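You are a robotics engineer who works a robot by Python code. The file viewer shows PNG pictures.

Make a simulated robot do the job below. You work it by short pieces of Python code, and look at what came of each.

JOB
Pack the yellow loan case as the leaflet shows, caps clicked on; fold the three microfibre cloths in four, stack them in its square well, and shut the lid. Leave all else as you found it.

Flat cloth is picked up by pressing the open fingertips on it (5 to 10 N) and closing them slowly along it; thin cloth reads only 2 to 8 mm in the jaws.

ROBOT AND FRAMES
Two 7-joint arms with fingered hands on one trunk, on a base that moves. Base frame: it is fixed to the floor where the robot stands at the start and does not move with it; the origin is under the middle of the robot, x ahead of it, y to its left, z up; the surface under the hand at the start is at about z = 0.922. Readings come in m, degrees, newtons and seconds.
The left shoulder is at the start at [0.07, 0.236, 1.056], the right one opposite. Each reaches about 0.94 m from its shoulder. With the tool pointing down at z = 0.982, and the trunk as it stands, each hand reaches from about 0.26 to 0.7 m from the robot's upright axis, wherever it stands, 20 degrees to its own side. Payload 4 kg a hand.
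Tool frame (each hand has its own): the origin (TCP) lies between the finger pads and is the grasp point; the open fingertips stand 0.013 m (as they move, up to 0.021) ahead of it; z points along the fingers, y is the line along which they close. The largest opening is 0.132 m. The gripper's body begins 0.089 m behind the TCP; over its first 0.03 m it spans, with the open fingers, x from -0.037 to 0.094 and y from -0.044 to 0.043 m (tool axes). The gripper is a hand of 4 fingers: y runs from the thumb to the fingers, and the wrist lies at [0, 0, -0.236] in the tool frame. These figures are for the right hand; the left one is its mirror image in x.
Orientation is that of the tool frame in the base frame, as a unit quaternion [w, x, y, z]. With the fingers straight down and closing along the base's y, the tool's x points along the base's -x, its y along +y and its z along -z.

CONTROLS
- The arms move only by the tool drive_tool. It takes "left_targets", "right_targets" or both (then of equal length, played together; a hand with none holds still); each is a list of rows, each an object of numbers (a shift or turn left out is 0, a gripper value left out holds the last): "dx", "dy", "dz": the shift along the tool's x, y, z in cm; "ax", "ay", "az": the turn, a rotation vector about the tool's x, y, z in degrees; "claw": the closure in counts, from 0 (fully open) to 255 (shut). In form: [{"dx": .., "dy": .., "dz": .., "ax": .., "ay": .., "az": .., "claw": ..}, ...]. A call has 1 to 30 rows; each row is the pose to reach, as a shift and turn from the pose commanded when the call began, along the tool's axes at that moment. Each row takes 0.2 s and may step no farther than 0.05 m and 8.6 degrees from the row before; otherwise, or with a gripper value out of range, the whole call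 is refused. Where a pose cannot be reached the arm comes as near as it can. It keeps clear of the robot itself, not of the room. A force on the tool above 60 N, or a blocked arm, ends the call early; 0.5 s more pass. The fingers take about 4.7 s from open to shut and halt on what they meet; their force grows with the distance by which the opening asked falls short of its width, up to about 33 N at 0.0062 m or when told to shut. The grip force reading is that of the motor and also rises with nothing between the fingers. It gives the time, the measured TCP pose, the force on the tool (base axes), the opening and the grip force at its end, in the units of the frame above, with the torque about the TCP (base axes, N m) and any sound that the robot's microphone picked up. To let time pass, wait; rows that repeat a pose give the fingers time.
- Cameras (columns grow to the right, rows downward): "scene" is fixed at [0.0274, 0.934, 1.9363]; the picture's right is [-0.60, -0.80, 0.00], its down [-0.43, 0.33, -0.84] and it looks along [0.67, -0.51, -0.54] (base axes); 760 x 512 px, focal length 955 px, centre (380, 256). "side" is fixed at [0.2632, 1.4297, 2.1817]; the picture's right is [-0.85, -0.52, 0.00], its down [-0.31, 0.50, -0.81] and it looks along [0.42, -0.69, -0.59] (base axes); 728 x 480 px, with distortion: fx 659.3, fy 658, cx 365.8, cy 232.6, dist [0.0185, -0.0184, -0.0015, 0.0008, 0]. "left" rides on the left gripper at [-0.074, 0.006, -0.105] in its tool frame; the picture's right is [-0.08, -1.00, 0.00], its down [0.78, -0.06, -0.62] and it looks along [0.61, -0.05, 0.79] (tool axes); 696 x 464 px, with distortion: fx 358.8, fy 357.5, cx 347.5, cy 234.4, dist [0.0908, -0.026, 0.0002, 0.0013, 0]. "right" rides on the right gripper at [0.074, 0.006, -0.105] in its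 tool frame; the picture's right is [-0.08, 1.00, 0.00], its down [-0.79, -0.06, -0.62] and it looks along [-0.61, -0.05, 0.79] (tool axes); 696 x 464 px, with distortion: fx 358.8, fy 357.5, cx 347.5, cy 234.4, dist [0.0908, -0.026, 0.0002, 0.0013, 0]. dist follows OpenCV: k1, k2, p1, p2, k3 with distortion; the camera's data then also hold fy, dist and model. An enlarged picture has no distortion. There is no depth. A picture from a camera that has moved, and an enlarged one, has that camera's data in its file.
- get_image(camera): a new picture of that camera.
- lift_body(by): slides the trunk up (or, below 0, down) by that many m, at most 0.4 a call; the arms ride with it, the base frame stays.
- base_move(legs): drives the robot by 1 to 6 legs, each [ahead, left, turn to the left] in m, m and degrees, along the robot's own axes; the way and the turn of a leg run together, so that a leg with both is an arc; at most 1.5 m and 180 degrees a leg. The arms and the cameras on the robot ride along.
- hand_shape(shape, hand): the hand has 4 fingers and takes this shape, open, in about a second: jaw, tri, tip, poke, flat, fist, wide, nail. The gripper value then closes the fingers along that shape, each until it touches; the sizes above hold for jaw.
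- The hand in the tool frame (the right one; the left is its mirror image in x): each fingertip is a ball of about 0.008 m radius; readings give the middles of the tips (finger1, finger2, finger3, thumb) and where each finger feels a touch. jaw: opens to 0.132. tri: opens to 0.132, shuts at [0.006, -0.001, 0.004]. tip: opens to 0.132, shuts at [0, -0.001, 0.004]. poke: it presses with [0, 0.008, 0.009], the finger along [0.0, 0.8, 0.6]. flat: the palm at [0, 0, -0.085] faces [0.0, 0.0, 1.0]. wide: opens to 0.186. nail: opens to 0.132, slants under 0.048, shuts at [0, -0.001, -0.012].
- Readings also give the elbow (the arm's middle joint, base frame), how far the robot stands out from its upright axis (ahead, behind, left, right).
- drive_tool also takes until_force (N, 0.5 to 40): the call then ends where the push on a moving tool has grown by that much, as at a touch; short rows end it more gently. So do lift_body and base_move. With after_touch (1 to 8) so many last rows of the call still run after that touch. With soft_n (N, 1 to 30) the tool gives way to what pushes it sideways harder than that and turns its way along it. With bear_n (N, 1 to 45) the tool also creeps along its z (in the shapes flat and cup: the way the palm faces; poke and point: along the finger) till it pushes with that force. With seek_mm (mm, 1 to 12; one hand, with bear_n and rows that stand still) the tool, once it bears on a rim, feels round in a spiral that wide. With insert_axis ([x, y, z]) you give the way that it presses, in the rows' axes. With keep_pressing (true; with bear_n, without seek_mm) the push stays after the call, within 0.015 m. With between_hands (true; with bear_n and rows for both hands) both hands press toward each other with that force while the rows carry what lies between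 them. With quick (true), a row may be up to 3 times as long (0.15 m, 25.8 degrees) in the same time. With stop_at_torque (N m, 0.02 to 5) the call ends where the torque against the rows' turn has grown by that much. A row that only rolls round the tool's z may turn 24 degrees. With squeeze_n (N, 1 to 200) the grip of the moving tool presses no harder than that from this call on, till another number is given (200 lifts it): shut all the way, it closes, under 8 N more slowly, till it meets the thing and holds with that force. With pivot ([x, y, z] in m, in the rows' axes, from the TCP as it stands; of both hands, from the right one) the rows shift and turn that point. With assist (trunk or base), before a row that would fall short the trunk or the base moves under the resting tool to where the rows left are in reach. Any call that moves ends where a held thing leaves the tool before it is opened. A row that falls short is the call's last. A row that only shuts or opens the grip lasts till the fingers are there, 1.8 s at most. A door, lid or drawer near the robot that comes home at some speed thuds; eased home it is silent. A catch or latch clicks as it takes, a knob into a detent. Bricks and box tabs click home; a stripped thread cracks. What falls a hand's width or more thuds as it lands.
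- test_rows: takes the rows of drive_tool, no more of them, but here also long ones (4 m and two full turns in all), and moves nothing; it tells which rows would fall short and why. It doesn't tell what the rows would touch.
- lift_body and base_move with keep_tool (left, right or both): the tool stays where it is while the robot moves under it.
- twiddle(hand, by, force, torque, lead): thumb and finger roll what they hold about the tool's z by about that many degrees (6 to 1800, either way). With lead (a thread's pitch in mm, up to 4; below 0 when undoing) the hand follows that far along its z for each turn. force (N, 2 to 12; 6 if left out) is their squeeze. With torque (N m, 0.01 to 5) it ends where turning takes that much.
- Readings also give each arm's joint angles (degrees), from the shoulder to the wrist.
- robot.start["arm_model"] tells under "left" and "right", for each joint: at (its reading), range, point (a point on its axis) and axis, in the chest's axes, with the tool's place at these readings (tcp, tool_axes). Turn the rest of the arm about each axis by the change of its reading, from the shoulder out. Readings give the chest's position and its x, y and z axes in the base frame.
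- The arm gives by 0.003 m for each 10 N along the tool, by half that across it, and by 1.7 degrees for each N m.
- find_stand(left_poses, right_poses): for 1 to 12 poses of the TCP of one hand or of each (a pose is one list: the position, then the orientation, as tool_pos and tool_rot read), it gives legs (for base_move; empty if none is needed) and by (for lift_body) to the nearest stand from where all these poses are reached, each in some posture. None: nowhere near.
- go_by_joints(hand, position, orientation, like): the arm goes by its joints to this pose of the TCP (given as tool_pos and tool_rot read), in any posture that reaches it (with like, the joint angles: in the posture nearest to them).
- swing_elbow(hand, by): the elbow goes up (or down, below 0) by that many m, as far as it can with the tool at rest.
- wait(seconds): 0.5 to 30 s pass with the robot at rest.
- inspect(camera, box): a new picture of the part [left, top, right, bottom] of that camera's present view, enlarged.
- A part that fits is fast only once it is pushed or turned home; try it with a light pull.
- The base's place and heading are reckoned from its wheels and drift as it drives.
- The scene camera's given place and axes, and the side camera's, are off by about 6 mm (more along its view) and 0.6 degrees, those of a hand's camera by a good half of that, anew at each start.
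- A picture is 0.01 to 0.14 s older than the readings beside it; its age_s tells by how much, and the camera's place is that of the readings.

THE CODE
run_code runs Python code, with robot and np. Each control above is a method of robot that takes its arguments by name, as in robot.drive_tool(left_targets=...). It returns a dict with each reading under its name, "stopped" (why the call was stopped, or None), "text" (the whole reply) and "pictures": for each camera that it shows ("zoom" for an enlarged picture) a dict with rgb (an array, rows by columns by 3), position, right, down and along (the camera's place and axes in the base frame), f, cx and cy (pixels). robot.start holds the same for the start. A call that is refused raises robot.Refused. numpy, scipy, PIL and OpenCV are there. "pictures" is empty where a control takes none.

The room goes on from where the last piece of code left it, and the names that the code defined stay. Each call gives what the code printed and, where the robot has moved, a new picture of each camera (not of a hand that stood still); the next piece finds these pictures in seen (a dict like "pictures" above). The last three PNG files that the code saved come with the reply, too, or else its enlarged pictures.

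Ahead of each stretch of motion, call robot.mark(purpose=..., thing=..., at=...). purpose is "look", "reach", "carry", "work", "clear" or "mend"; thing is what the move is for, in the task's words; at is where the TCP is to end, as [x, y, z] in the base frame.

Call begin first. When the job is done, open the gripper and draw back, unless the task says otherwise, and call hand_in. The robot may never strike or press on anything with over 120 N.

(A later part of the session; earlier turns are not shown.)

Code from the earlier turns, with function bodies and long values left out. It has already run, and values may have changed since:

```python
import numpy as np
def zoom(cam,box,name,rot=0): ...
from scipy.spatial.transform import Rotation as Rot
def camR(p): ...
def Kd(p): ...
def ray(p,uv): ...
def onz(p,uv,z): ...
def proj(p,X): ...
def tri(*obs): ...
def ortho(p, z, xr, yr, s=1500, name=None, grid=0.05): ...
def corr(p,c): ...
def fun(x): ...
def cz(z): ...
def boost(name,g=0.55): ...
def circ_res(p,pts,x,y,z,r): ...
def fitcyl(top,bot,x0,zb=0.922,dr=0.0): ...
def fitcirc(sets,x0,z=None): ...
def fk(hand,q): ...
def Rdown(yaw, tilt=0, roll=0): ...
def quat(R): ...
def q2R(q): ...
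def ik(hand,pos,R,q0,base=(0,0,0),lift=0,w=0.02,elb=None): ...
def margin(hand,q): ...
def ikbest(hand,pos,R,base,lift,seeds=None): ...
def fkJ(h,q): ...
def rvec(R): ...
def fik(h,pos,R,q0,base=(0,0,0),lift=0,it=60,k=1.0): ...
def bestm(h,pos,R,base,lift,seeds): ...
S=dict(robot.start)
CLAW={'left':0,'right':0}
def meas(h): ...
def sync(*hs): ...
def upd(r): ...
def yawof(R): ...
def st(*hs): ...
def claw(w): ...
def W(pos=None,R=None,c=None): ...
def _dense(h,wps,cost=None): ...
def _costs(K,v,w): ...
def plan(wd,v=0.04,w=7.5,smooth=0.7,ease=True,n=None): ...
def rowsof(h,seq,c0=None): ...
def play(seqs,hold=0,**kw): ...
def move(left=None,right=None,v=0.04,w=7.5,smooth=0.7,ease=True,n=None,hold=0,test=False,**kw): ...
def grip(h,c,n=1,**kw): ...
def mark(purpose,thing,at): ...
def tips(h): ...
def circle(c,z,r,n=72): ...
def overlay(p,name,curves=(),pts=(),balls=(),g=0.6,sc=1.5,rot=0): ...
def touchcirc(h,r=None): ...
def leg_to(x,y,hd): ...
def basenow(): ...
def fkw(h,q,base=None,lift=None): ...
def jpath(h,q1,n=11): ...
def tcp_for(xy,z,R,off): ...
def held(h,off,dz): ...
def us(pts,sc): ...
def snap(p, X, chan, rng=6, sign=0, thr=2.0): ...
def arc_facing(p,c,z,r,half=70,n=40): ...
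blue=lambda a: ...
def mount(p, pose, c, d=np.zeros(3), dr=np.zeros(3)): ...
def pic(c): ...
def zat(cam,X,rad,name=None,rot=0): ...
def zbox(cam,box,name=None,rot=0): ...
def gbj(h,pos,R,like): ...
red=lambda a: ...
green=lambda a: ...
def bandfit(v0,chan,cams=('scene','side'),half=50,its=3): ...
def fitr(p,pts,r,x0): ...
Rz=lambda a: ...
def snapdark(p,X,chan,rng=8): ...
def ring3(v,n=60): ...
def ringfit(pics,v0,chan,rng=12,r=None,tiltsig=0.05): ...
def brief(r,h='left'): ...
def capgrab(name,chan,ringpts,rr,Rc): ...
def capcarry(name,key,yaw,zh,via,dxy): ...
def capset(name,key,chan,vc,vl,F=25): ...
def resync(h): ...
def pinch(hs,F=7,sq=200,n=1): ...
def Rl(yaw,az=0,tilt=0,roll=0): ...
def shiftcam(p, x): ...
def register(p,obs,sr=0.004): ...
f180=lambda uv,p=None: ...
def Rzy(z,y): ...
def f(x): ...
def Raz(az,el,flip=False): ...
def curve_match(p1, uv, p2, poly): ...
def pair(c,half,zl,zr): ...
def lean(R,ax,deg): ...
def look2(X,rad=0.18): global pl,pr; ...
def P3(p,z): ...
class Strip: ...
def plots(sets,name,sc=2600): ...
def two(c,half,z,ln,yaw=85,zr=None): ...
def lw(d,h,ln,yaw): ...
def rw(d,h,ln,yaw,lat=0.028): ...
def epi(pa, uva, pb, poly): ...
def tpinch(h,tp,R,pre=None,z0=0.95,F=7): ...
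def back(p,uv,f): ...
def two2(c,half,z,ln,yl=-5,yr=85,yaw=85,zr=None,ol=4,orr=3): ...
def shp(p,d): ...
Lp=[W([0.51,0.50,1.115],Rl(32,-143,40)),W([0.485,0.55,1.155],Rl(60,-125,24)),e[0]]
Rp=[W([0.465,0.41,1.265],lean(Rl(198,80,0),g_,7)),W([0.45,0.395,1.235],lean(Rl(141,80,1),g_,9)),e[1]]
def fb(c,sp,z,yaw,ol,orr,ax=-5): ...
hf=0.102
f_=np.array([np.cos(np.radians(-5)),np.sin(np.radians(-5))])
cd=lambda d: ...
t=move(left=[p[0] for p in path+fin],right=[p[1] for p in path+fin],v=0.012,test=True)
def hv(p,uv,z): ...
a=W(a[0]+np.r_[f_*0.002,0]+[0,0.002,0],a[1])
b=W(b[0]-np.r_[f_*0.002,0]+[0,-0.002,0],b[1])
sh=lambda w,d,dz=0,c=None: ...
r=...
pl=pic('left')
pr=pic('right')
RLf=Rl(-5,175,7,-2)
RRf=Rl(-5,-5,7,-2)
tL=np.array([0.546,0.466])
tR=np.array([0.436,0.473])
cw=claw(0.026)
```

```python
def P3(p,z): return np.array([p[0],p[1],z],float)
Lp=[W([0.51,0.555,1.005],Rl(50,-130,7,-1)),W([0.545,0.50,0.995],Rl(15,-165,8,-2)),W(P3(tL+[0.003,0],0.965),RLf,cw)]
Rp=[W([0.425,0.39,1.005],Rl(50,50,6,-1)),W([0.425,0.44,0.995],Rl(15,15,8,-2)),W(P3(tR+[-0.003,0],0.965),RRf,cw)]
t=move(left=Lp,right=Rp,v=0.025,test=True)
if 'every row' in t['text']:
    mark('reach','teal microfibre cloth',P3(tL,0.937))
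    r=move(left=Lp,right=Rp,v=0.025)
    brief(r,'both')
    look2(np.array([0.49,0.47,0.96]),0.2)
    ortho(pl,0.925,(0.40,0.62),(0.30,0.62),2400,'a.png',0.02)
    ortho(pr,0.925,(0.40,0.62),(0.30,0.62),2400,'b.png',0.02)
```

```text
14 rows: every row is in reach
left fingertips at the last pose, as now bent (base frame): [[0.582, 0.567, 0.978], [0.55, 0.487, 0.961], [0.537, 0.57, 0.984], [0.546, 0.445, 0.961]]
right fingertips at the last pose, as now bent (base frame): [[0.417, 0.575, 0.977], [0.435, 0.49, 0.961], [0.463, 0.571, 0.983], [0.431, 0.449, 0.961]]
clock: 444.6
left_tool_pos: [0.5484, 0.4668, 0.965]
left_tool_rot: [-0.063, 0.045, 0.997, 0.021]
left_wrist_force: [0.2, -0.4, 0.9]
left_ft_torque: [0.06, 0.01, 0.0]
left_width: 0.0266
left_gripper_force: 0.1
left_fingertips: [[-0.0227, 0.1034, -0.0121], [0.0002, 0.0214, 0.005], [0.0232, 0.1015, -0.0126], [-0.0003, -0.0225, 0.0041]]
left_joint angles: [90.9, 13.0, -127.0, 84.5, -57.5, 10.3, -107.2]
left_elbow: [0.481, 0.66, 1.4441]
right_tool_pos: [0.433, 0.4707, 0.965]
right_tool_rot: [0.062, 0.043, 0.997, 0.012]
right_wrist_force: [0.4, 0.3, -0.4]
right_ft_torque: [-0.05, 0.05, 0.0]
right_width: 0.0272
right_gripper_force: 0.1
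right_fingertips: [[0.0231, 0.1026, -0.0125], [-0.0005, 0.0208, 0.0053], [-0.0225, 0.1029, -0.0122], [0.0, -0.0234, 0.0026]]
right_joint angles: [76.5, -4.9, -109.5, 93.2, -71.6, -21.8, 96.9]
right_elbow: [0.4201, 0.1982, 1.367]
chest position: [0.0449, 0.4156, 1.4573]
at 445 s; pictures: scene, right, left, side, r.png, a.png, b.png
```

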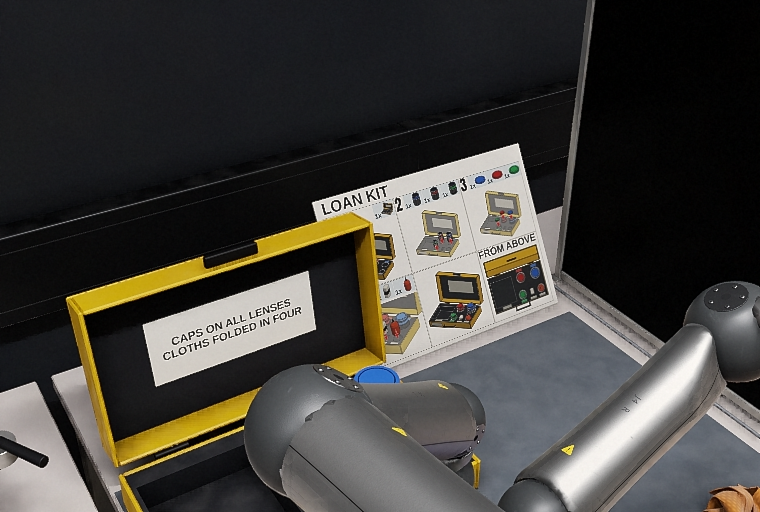

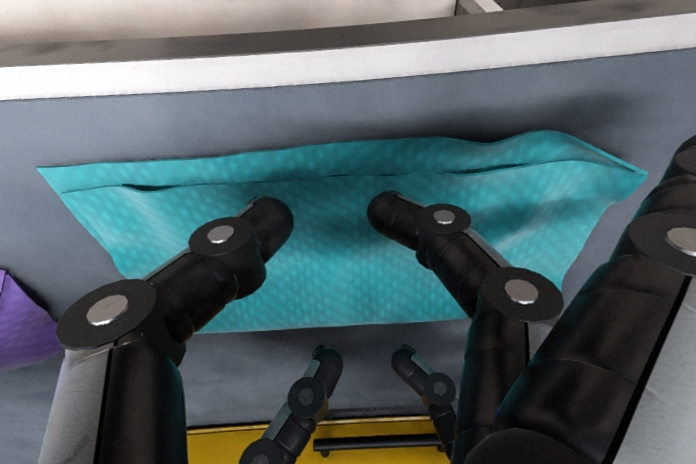

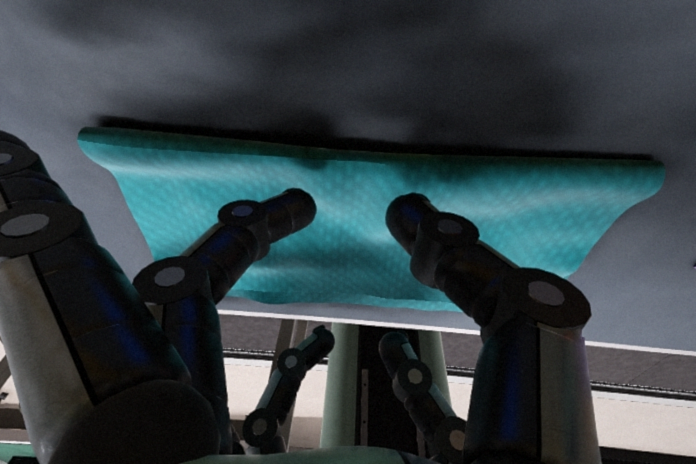

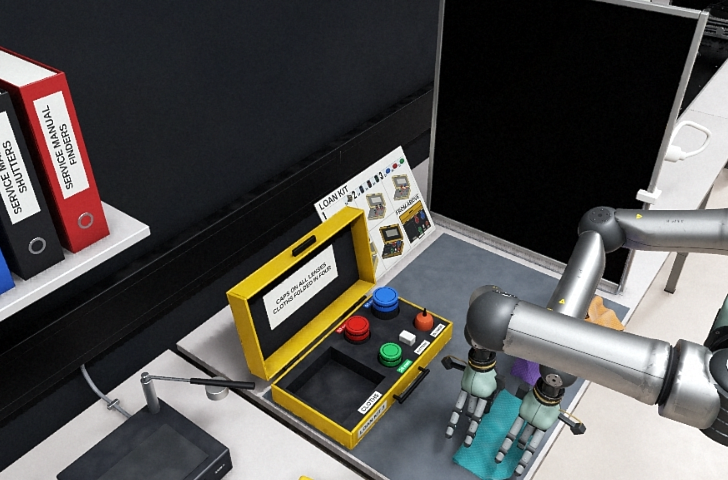

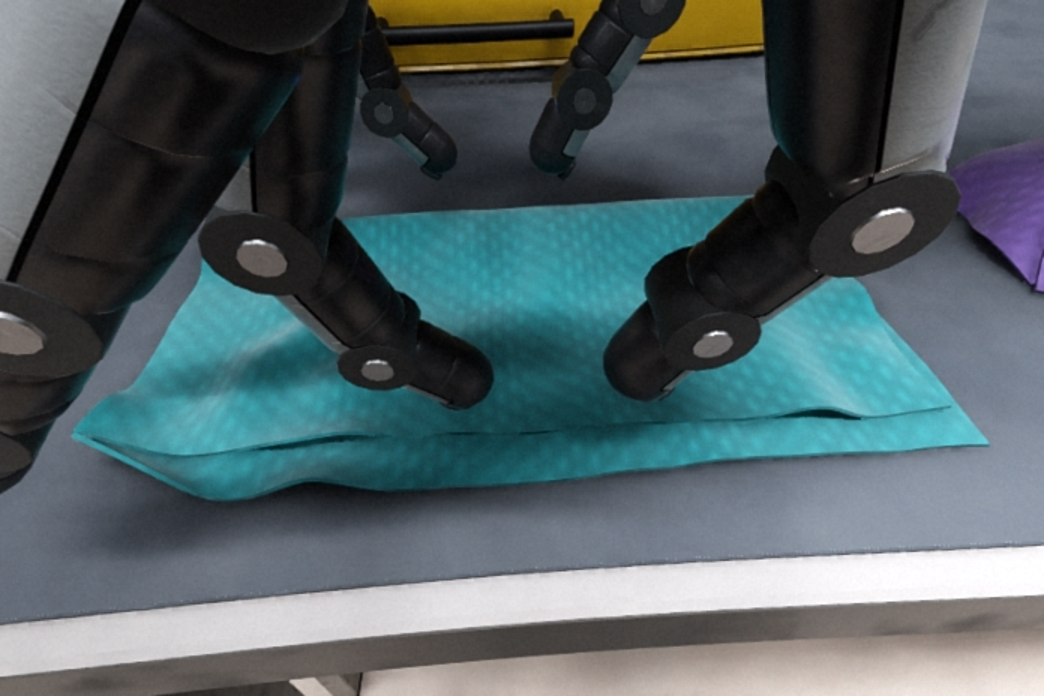

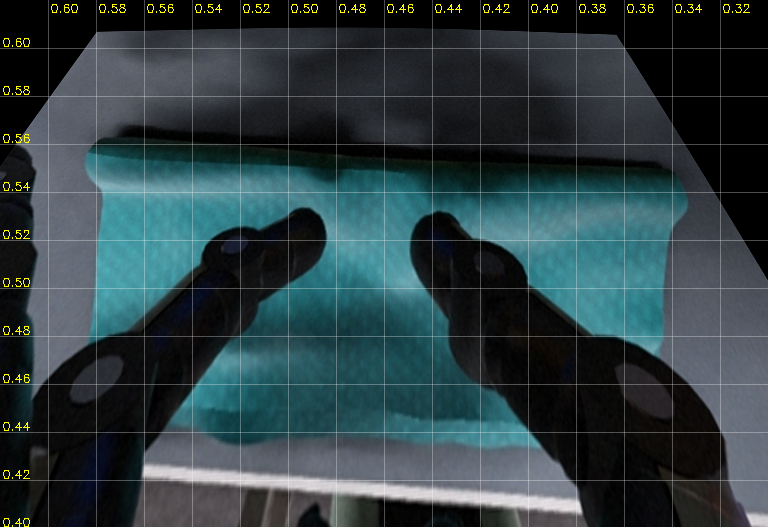

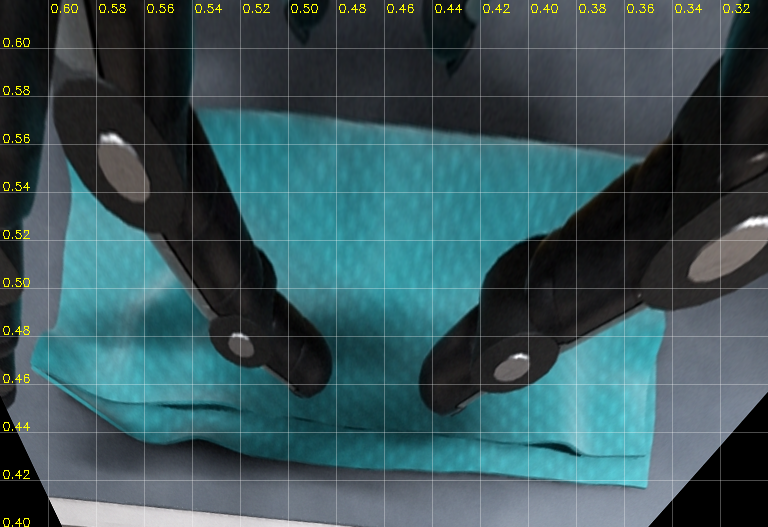

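```python
tL=np.array([0.547,0.462]); tR=np.array([0.4345,0.474])
r=move(left=[W(P3(tL,0.9425),RLf)],right=[W(P3(tR,0.9385),RRf)],v=0.008)
brief(r,'both')
zat('right',P3(tR,0.93),0.035,'a.png',180)
zat('left',P3(tL,0.93),0.035,'b.png',180)
print(tips('right'),tips('left'))
```

```text
clock: 446.7
left_tool_pos: [0.5462, 0.4634, 0.943]
left_tool_rot: [-0.063, 0.045, 0.997, 0.021]
left_wrist_force: [0.0, -0.1, 1.0]
left_ft_torque: [-0.03, 0.01, 0.0]
left_width: 0.0268
left_gripper_force: 0.2
left_fingertips: [[-0.0227, 0.1034, -0.0121], [0.0002, 0.0214, 0.005], [0.0232, 0.1015, -0.0126], [-0.0003, -0.0225, 0.0041]]
left_joint angles: [88.3, 11.6, -127.8, 81.7, -56.1, 9.5, -107.8]
left_elbow: [0.48, 0.652, 1.4281]
right_tool_pos: [0.4348, 0.4714, 0.9397]
right_tool_rot: [0.062, 0.043, 0.997, 0.01]
right_wrist_force: [-0.3, -0.5, 4.1]
right_ft_torque: [-0.12, -0.04, 0.01]
right_width: 0.0269
right_gripper_force: 0.0
right_fingertips: [[0.0231, 0.1026, -0.0125], [-0.0005, 0.0208, 0.0053], [-0.0225, 0.1029, -0.0122], [0.0, -0.0234, 0.0026]]
right_joint angles: [74.0, -5.5, -111.4, 89.5, -68.9, -23.1, 94.0]
right_elbow: [0.4159, 0.202, 1.3521]
chest position: [0.0445, 0.4155, 1.4573]
[[0.419 0.575 0.952]
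 [0.438 0.492 0.935]
 [0.464 0.572 0.957]
 [0.433 0.448 0.937]] [[0.58  0.564 0.956]
 [0.547 0.485 0.939]
 [0.534 0.566 0.962]
 [0.544 0.441 0.938]]
at 447 s; pictures: scene, right, left, side, a.png, b.png
```

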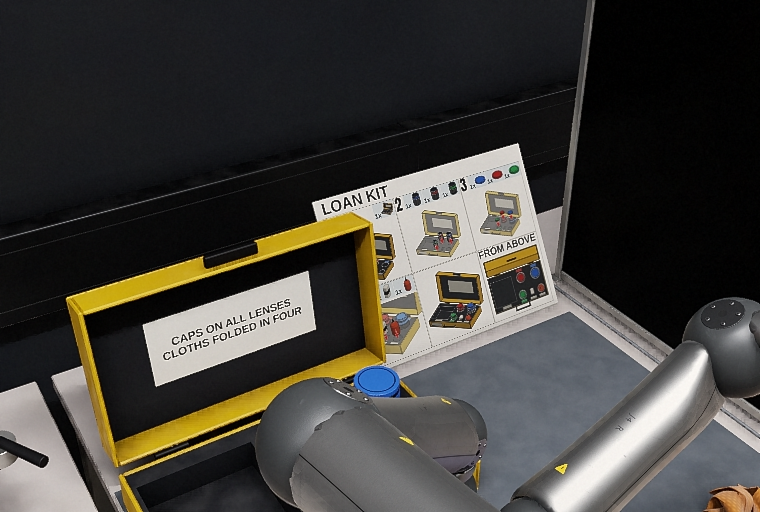

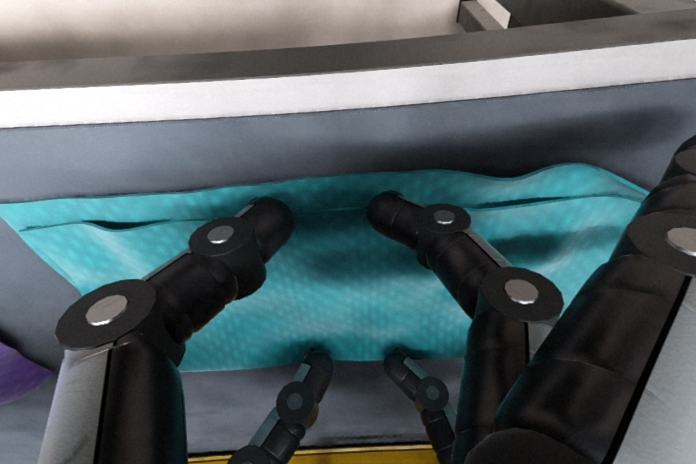

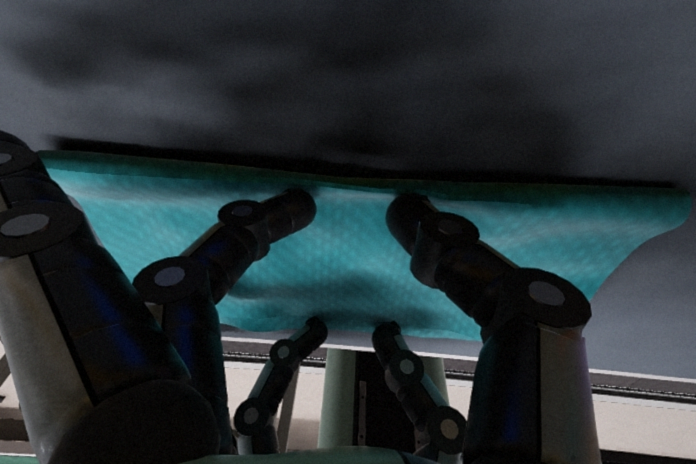

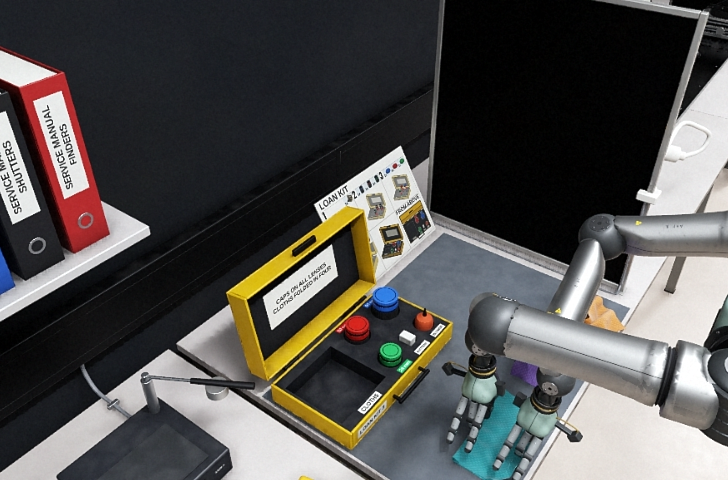

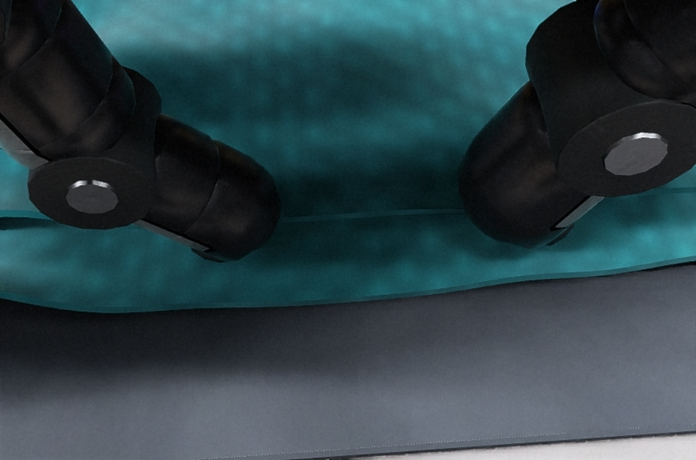

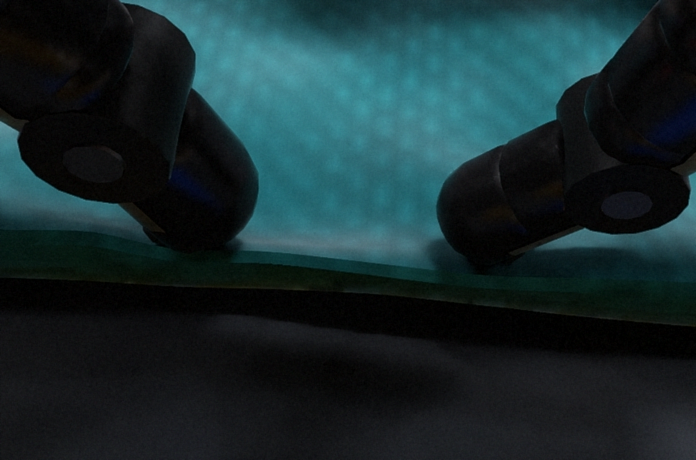

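```python
print(S['clock'] if 'clock' in S else '', meas('left')[0], meas('right')[0], CLAW)
mark('work','teal microfibre cloth',P3(tR,0.937))
resync('left'); resync('right')
r=pinch(['left','right'],F=7,n=2)
brief(r,'both')
zat('right',P3(tR,0.935),0.04,'a.png',180)
zat('left',P3(tL,0.935),0.04,'b.png',180)
```

```text
446.7 [0.546 0.463 0.943] [0.435 0.471 0.94 ] {'left': np.float64(204.77272727272725), 'right': np.float64(204.77272727272725)}
clock: 449.8
left_tool_pos: [0.5456, 0.4634, 0.9362]
left_tool_rot: [-0.063, 0.045, 0.997, 0.021]
left_wrist_force: [-0.1, -0.3, 1.2]
left_mean force: [-0.05, -0.3, 4.06]
left_ft_torque: [0.02, -0.04, -0.01]
left_width: 0.0
left_gripper_force: 32.9
left_fingertips: [[-0.0229, 0.0885, -0.0017], [-0.0001, 0.0053, 0.0055], [0.0231, 0.0889, -0.0021], [0.0, -0.0049, 0.0017]]
left_joint angles: [87.5, 11.3, -128.0, 81.0, -55.8, 9.2, -108.0]
left_elbow: [0.48, 0.6511, 1.4231]
right_tool_pos: [0.435, 0.47, 0.9392]
right_tool_rot: [0.061, 0.043, 0.997, 0.009]
right_wrist_force: [0.2, -0.1, 0.1]
right_mean force: [-0.68, -1.62, 6.25]
right_ft_torque: [-0.06, 0.0, 0.01]
right_width: 0.0019
right_gripper_force: 33.2
right_fingertips: [[0.023, 0.0981, -0.0078], [0.0, -0.0032, 0.0019], [-0.0227, 0.0978, -0.0075], [-0.0004, -0.0161, 0.0032]]
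right_joint angles: [74.0, -5.5, -111.5, 89.5, -69.2, -23.1, 94.0]
right_elbow: [0.4159, 0.202, 1.3521]
chest position: [0.0449, 0.4157, 1.4571]
stopped in row 5 (right hand): the held thing left the tool; the commanded pose is now the measured one
at 450 s; pictures: scene, right, left, side, a.png, b.png
```

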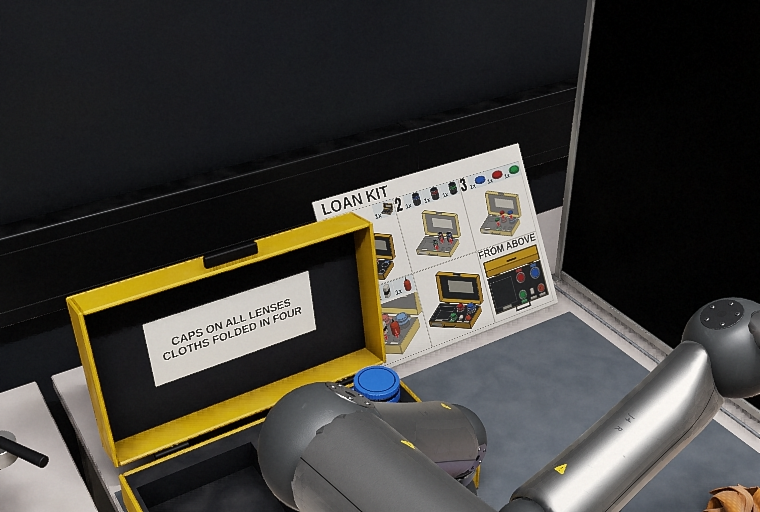

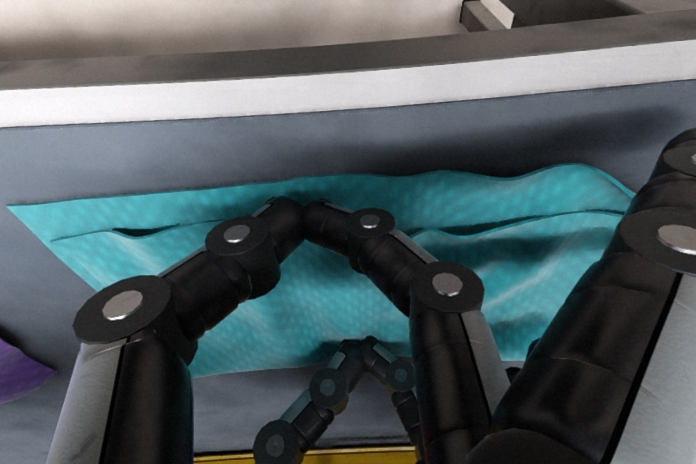

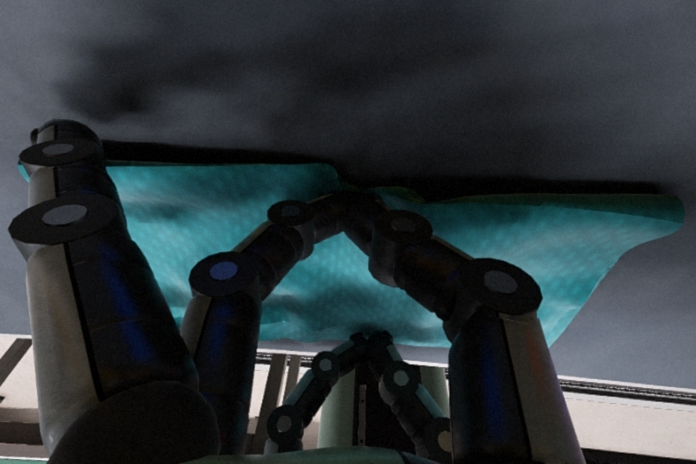

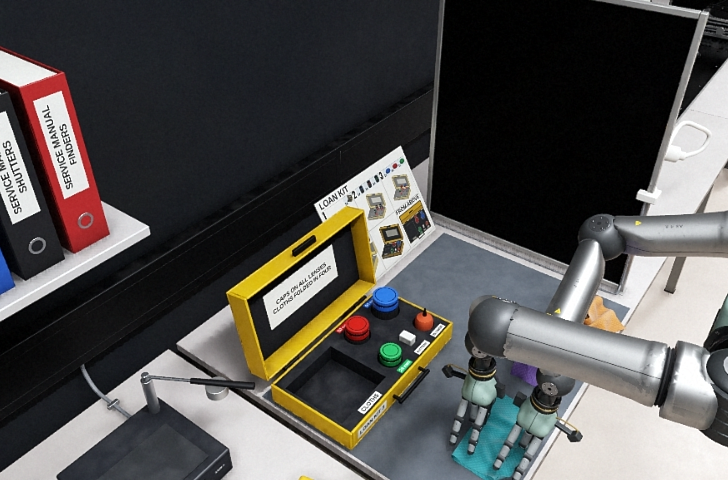

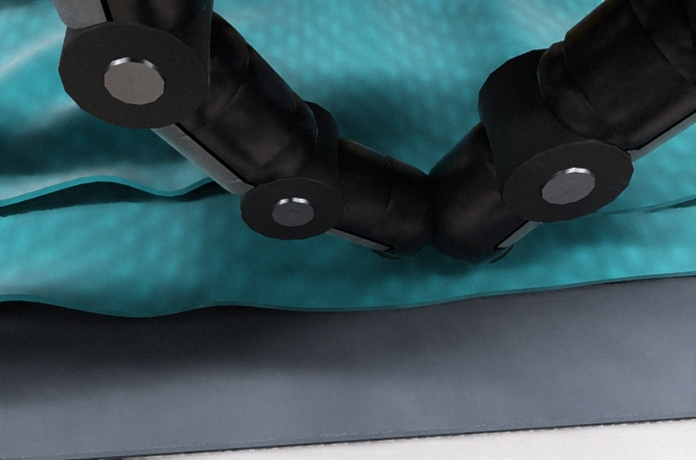

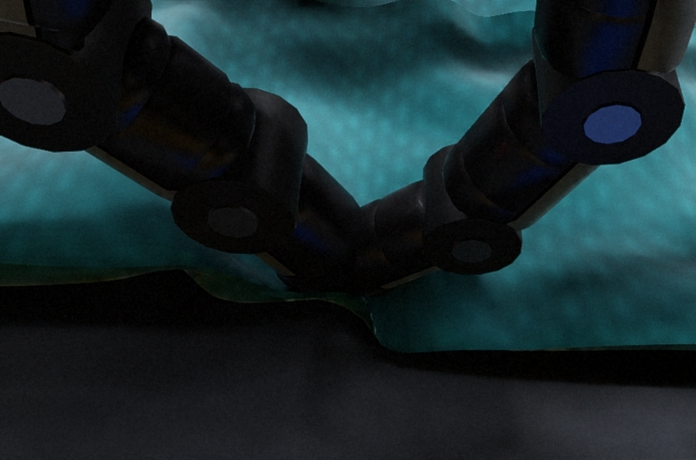

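```python
print(r['text'])
pr=pic('right')
ortho(pr,0.927,(0.40,0.50),(0.33,0.62),3400,'b.png',0.01)
```

```text
clock: 449.8
left_tool_pos: [0.5456, 0.4634, 0.9362]
left_tool_rot: [-0.063, 0.045, 0.997, 0.021]
left_wrist_force: [-0.1, -0.3, 1.2]
left_mean force: [-0.05, -0.3, 4.06]
left_ft_torque: [0.02, -0.04, -0.01]
left_width: 0.0
left_gripper_force: 32.9
left_shape: tip
left_fingertips: [[-0.0229, 0.0885, -0.0017], [-0.0001, 0.0053, 0.0055], [0.0231, 0.0889, -0.0021], [0.0, -0.0049, 0.0017]]
left_joint angles: [87.5, 11.3, -128.0, 81.0, -55.8, 9.2, -108.0]
left_elbow: [0.48, 0.6511, 1.4231]
right_tool_pos: [0.435, 0.47, 0.9392]
right_tool_rot: [0.061, 0.043, 0.997, 0.009]
right_wrist_force: [0.2, -0.1, 0.1]
right_mean force: [-0.68, -1.62, 6.25]
right_ft_torque: [-0.06, 0.0, 0.01]
right_width: 0.0019
right_gripper_force: 33.2
right_shape: tip
right_fingertips: [[0.023, 0.0981, -0.0078], [0.0, -0.0032, 0.0019], [-0.0227, 0.0978, -0.0075], [-0.0004, -0.0161, 0.0032]]
right_joint angles: [74.0, -5.5, -111.5, 89.5, -69.2, -23.1, 94.0]
right_elbow: [0.4159, 0.202, 1.3521]
left joints allow a turn about the tool's z of: [70.0, -290.0]
right joints allow a turn about the tool's z of: [80.0, -280.0]
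trunk travel left (down, up): [-0.937, 0.003]
robot x, y, heading: [0.0408, 0.4155, -5.9]
stands out: [0.61, 0.29, 0.36, 0.3]
chest position: [0.0449, 0.4157, 1.4571]
chest axes: [[0.9947, -0.1026, -0.0039], [0.1026, 0.9947, -0.0007], [0.0039, 0.0003, 1.0]]
stopped in row 5 (right hand): the held thing left the tool; the commanded pose is now the measured one
at 450 s; pictures: b.png
```

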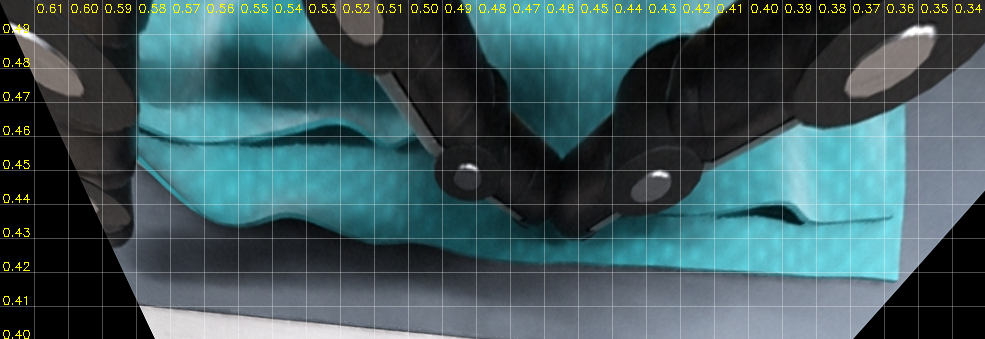

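```python
RR2=Rl(-7.5,-5,5,0)
tR=np.array([0.436,0.475])
mark('mend','teal microfibre cloth',P3(tR,0.938))
r=move(right=[W(P3(tR,0.947),RR2,claw(0.02)),W(P3(tR,0.947),RR2,claw(0.05))],n=6,smooth=0)
r=move(right=[W(P3(tR,0.9385),RR2)],v=0.006)
print(S['right_wrist_force'],S['right_width'],S['right_fingertips'])
zat('right',P3(tR,0.935),0.05,'a.png',180)
ws=np.arange(0.047,0.013,-0.0031)
r=upd(robot.drive_tool(right_targets=[{},{}]+[{'claw':float(claw(w))} for w in ws],bear_n=9))
CLAW['right']=claw(ws[-1]); resync('right')
print(r['text'])
zat('right',P3(tR,0.935),0.05,'b.png',180)
```

```text
[0.6, 0.5, 2.5] 0.05 [[0.0232, 0.1026, -0.0118], [0.0003, 0.0333, 0.005], [-0.0233, 0.0989, -0.0091], [0.0001, -0.0337, 0.0025]]
clock: 454.9
left_tool_pos: [0.5455, 0.4642, 0.9361]
left_tool_rot: [-0.062, 0.045, 0.997, 0.021]
left_wrist_force: [-0.2, -0.4, 1.1]
left_mean force: [0.15, -0.06, 1.22]
left_ft_torque: [0.04, -0.06, 0.01]
left_width: 0.0
left_gripper_force: 33.2
left_shape: tip
left_fingertips: [[-0.0232, 0.0834, 0.0022], [-0.0001, 0.0053, 0.0055], [0.0227, 0.0774, 0.0042], [0.0, -0.0049, 0.0017]]
left_joint angles: [87.5, 11.3, -128.0, 80.9, -55.7, 9.3, -108.1]
left_elbow: [0.48, 0.6511, 1.4231]
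right_tool_pos: [0.4357, 0.4766, 0.9385]
right_tool_rot: [0.046, 0.064, 0.997, -0.002]
right_wrist_force: [0.2, 2.6, 8.2]
right_mean force: [0.24, -0.8, 5.76]
right_ft_torque: [-0.2, 0.05, 0.0]
right_width: 0.0392
right_gripper_force: 0.0
right_shape: tip
right_fingertips: [[0.0232, 0.1026, -0.0118], [-0.0004, 0.0261, 0.0042], [-0.0226, 0.1024, -0.0121], [0.0001, -0.0296, 0.0045]]
right_touch: [-, -, -, [0.0064, -0.033, 0.0136]]
right_joint angles: [73.3, -7.3, -110.4, 85.7, -70.9, -20.7, 95.1]
right_elbow: [0.413, 0.214, 1.349]
right joints allow a turn about the tool's z of: [80.0, -280.0]
trunk travel left (down, up): [-0.937, 0.003]
robot x, y, heading: [0.0408, 0.4155, -5.9]
stands out: [0.61, 0.29, 0.36, 0.3]
chest position: [0.044, 0.4164, 1.4572]
chest axes: [[0.9947, -0.1023, -0.0034], [0.1023, 0.9948, -0.0012], [0.0035, 0.0009, 1.0]]
stopped in row 4 (right hand): the held thing left the tool; the commanded pose is now the measured one
at 455 s; pictures: scene, right, side, a.png, b.png
```

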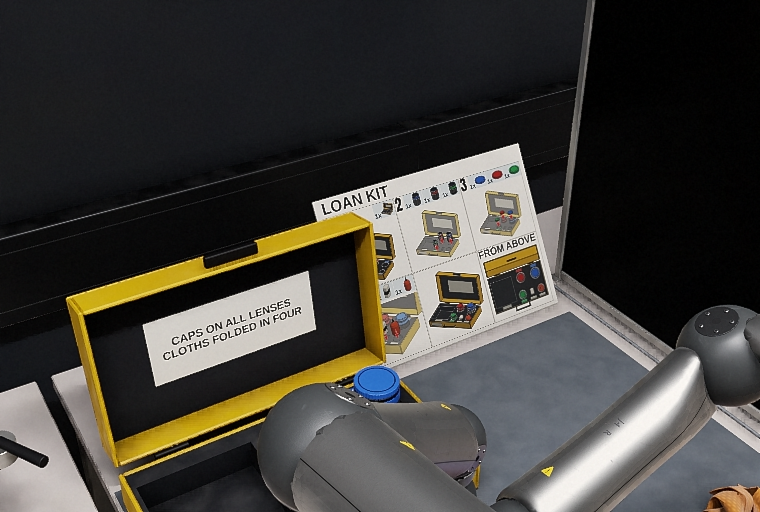

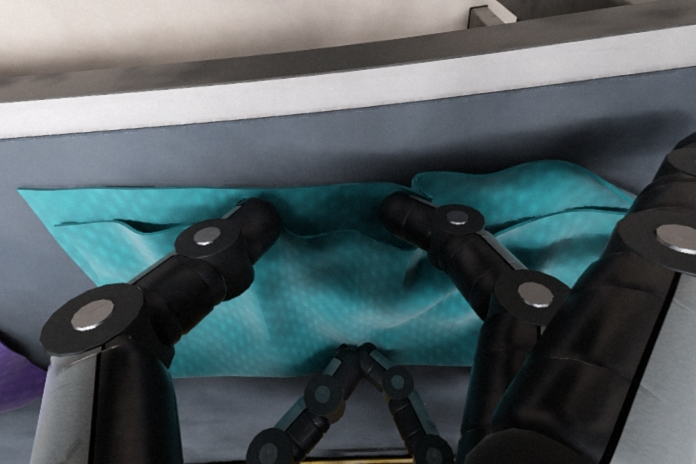

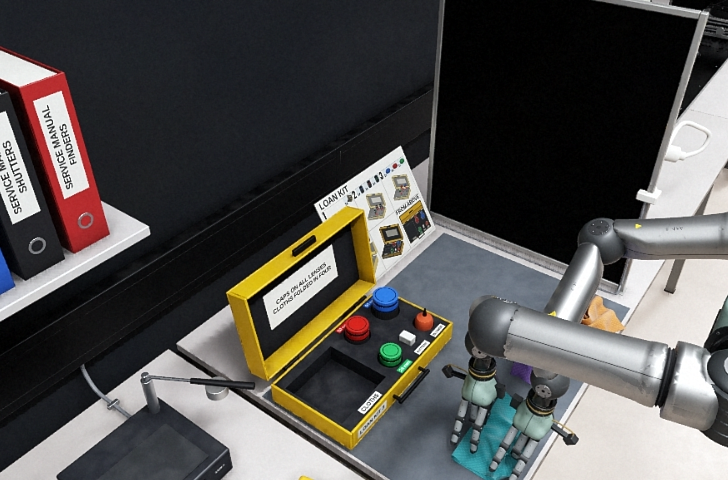

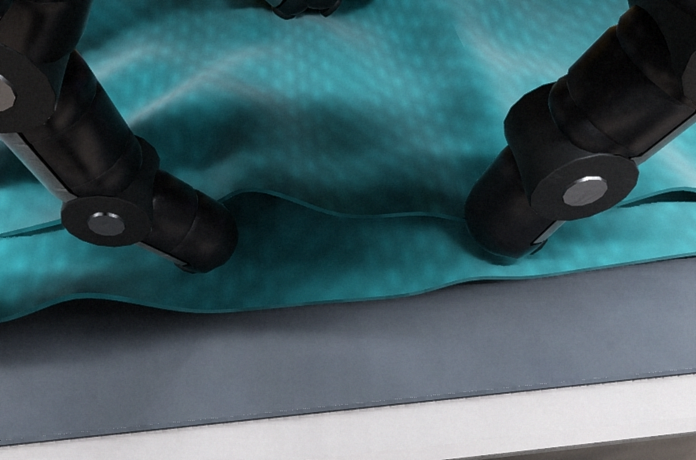

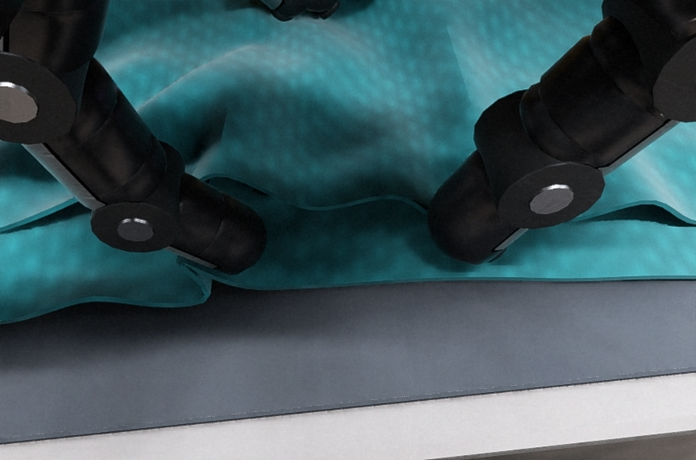

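```python
CLAW['right']=claw(0.0392)
p,R=meas('right')
RR3=R@Rot.from_euler('x',1.5,degrees=True).as_matrix()
print((RR3@np.array([0,0.028,0]))[2]-(R@np.array([0,0.028,0]))[2])
row={'ax':1.5,'dz':0.07}
r=upd(robot.drive_tool(right_targets=[row,row,row],bear_n=9))
resync('right')
def tl(h): print(h,S[h+'_tool_pos'],'F',S[h+'_wrist_force'],'T',S[h+'_ft_torque'],'w',S[h+'_width'],'touch',S.get(h+'_touch'),S[h+'_fingertips'][1],S[h+'_fingertips'][3])
print([l for l in r['text'].split('\n') if 'touch' in l or 'stopped' in l]); tl('right')
```

```text
-0.0007298657506090907
[]
right [0.4355, 0.474, 0.9391] F [-1.5, -2.0, 10.2] T [0.19, 0.0, 0.03] w 0.0466 touch [None, None, None, [0.0064, -0.033, 0.0136]] [0.0004, 0.0305, 0.0049] [0.0003, -0.0328, 0.0033]
at 456 s; pictures: scene, right, side
```

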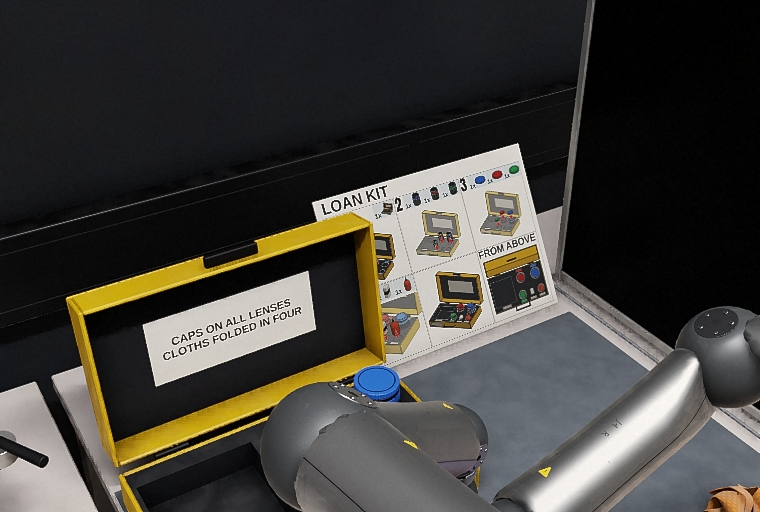

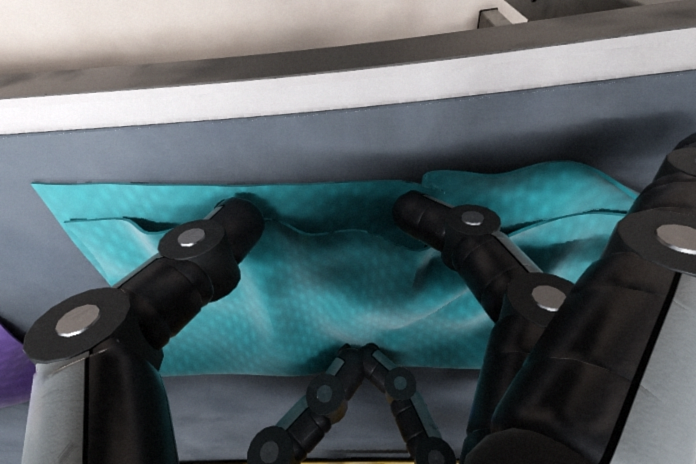

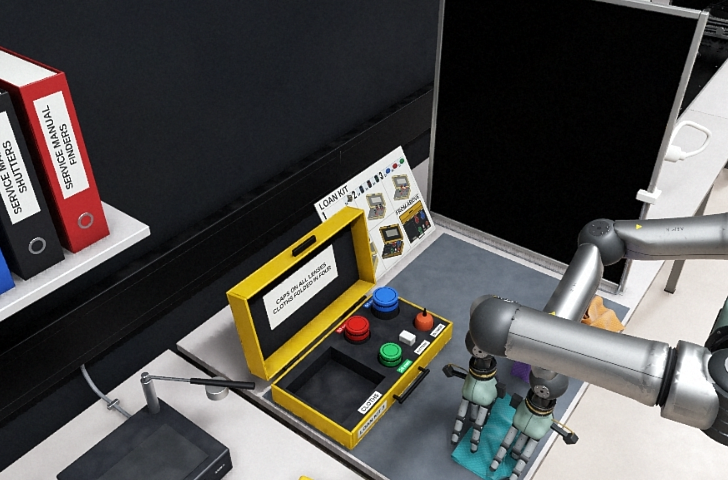

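```python
print(r['text'])
zat('right',P3(tR,0.935),0.05,'a.png',180)
pr=pic('right')
ortho(pr,0.926,(0.40,0.50),(0.33,0.62),3400,'b.png',0.01)
print(tips('right'))
```

```text
clock: 456.2
left_tool_pos: [0.5453, 0.4629, 0.936]
left_tool_rot: [-0.062, 0.045, 0.997, 0.022]
left_wrist_force: [0.3, 0.0, 1.0]
left_mean force: [0.27, 0.03, 0.95]
left_ft_torque: [0.01, 0.0, 0.01]
left_width: 0.0
left_gripper_force: 33.0
left_shape: tip
left_fingertips: [[-0.0232, 0.0834, 0.0022], [-0.0001, 0.0053, 0.0055], [0.0227, 0.0774, 0.0042], [0.0, -0.0049, 0.0017]]
left_joint angles: [87.4, 11.2, -128.1, 80.8, -55.7, 9.3, -108.1]
left_elbow: [0.4799, 0.6499, 1.4229]
right_tool_pos: [0.4355, 0.474, 0.9391]
right_tool_rot: [0.042, 0.063, 0.997, -0.012]
right_wrist_force: [-1.5, -2.0, 10.2]
right_mean force: [-0.99, -1.66, 10.82]
right_ft_torque: [0.19, 0.0, 0.03]
right_width: 0.0466
right_gripper_force: 0.0
right_shape: tip
right_fingertips: [[0.0232, 0.1026, -0.0118], [0.0004, 0.0305, 0.0049], [-0.0238, 0.1016, -0.0107], [0.0003, -0.0328, 0.0033]]
right_joint angles: [73.4, -8.1, -110.4, 84.6, -72.1, -19.7, 94.9]
right_elbow: [0.413, 0.218, 1.35]
right joints allow a turn about the tool's z of: [80.0, -280.0]
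trunk travel left (down, up): [-0.937, 0.003]
robot x, y, heading: [0.0408, 0.4153, -5.9]
stands out: [0.61, 0.29, 0.36, 0.3]
chest position: [0.0433, 0.4149, 1.4572]
chest axes: [[0.9947, -0.1028, -0.003], [0.1028, 0.9947, -0.0002], [0.003, -0.0001, 1.0]]
[[0.425 0.579 0.947]
 [0.439 0.504 0.934]
 [0.471 0.572 0.95 ]
 [0.431 0.441 0.936]]
at 456 s; pictures: a.png, b.png
```

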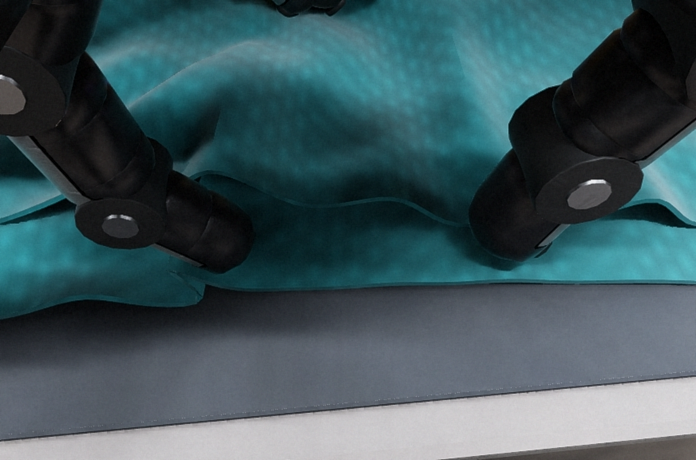

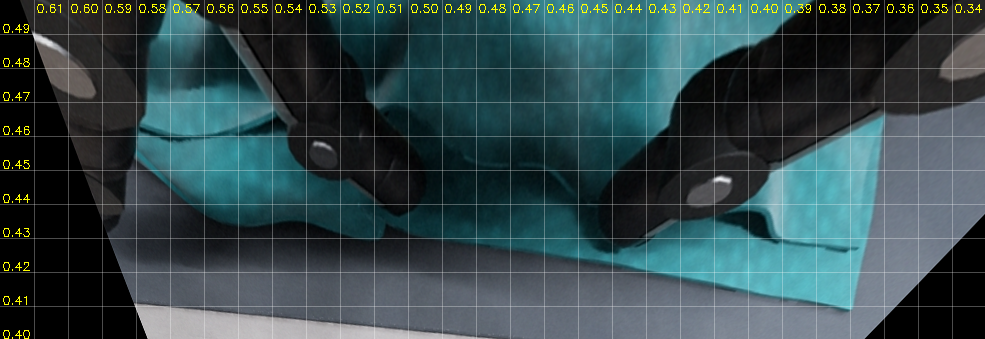

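```python
CLAW['right']=claw(0.0466); resync('right')
RR2=Rl(-5,-5,5,0.7)
tR=np.array([0.4405,0.488])
r=move(right=[W(P3(meas('right')[0],0.948),RR2),W(P3(tR,0.950),RR2,claw(0.042)),W(P3(tR,0.939),RR2)],v=0.007,smooth=0.4)
tl('right')
zat('right',P3(tR,0.935),0.05,'a.png',180)
r=pinch('right',F=7,n=2)
print([l for l in r['text'].split('\n') if 'touch' in l or 'stopped' in l]); tl('right')
zat('right',P3(tR,0.935),0.05,'b.png',180)
```

```text
right [0.4411, 0.4879, 0.9405] F [0.3, 0.3, 1.0] T [0.02, 0.01, 0.0] w 0.0421 touch [None, None, None, [0.0064, -0.033, 0.0136]] [-0.0004, 0.0291, 0.0049] [-0.0002, -0.0301, 0.0032]
[]
right [0.4417, 0.4877, 0.9355] F [-1.3, -1.3, 7.9] T [0.06, -0.03, 0.01] w 0.0078 touch [None, None, None, [0.0064, -0.033, 0.0136]] [0.0007, 0.013, 0.002] [0.0001, 0.0031, -0.0009]
at 463 s; pictures: scene, right, side, a.png, b.png
```

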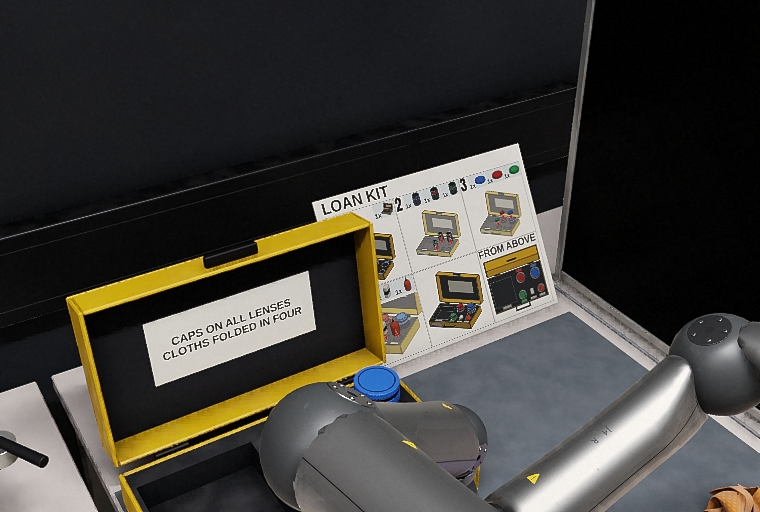

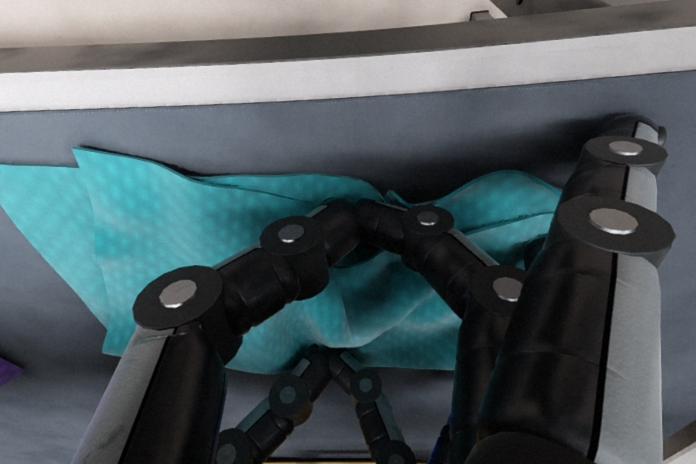

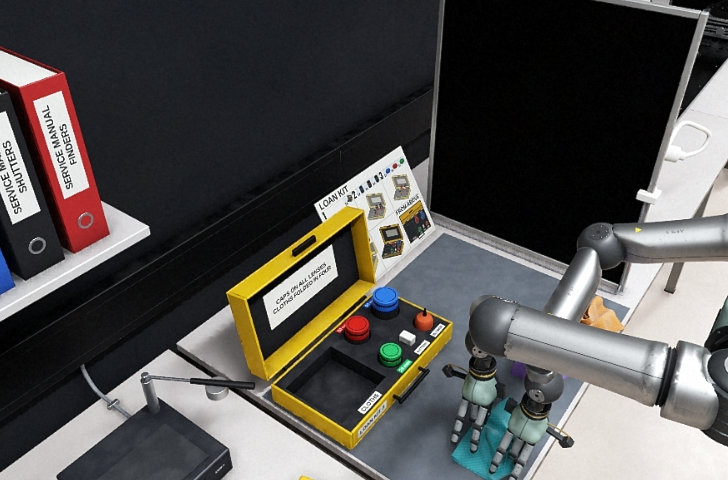

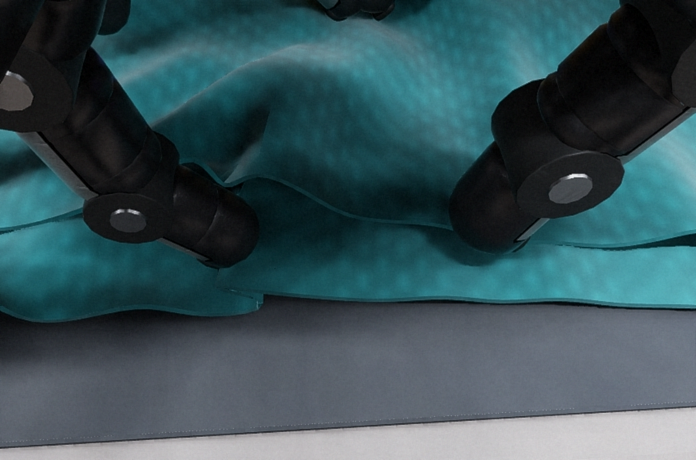

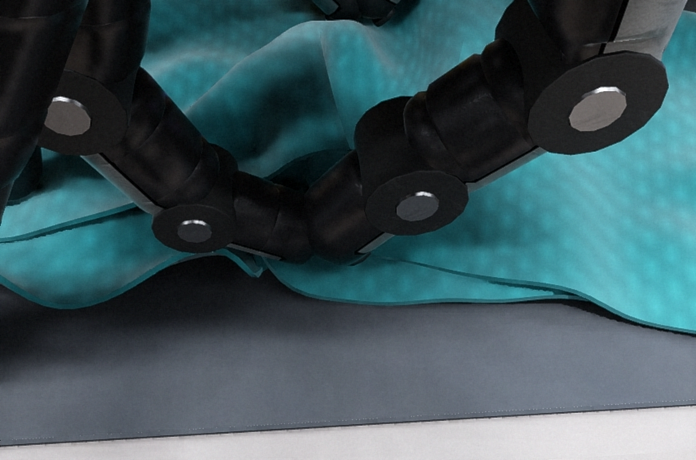

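```python
p,R=meas('right')
r=move(right=[W(p+[0,-0.004,0.018],Rl(-5,-5,6,-1))],v=0.006)
tl('right')
zat('right',P3(tR,0.945),0.05,'a.png',180)
zat('left',P3(tR,0.945),0.07,'b.png',180)
zat('side',np.array([0.49,0.47,0.93]),0.12,'c.png')
```

```text
STOPPED: stopped in row 4 (right hand): the held thing left the tool; the commanded pose is now the measured one
right [0.4423, 0.485, 0.9484] F [0.4, 0.1, -0.4] T [-0.01, 0.06, 0.0] w 0.0045 touch [None, None, None, [0.0064, -0.033, 0.0136]] [0.0001, 0.0167, 0.0037] [0.0008, 0.0013, 0.0025]
at 464 s; pictures: scene, right, side, a.png, b.png, c.png
```

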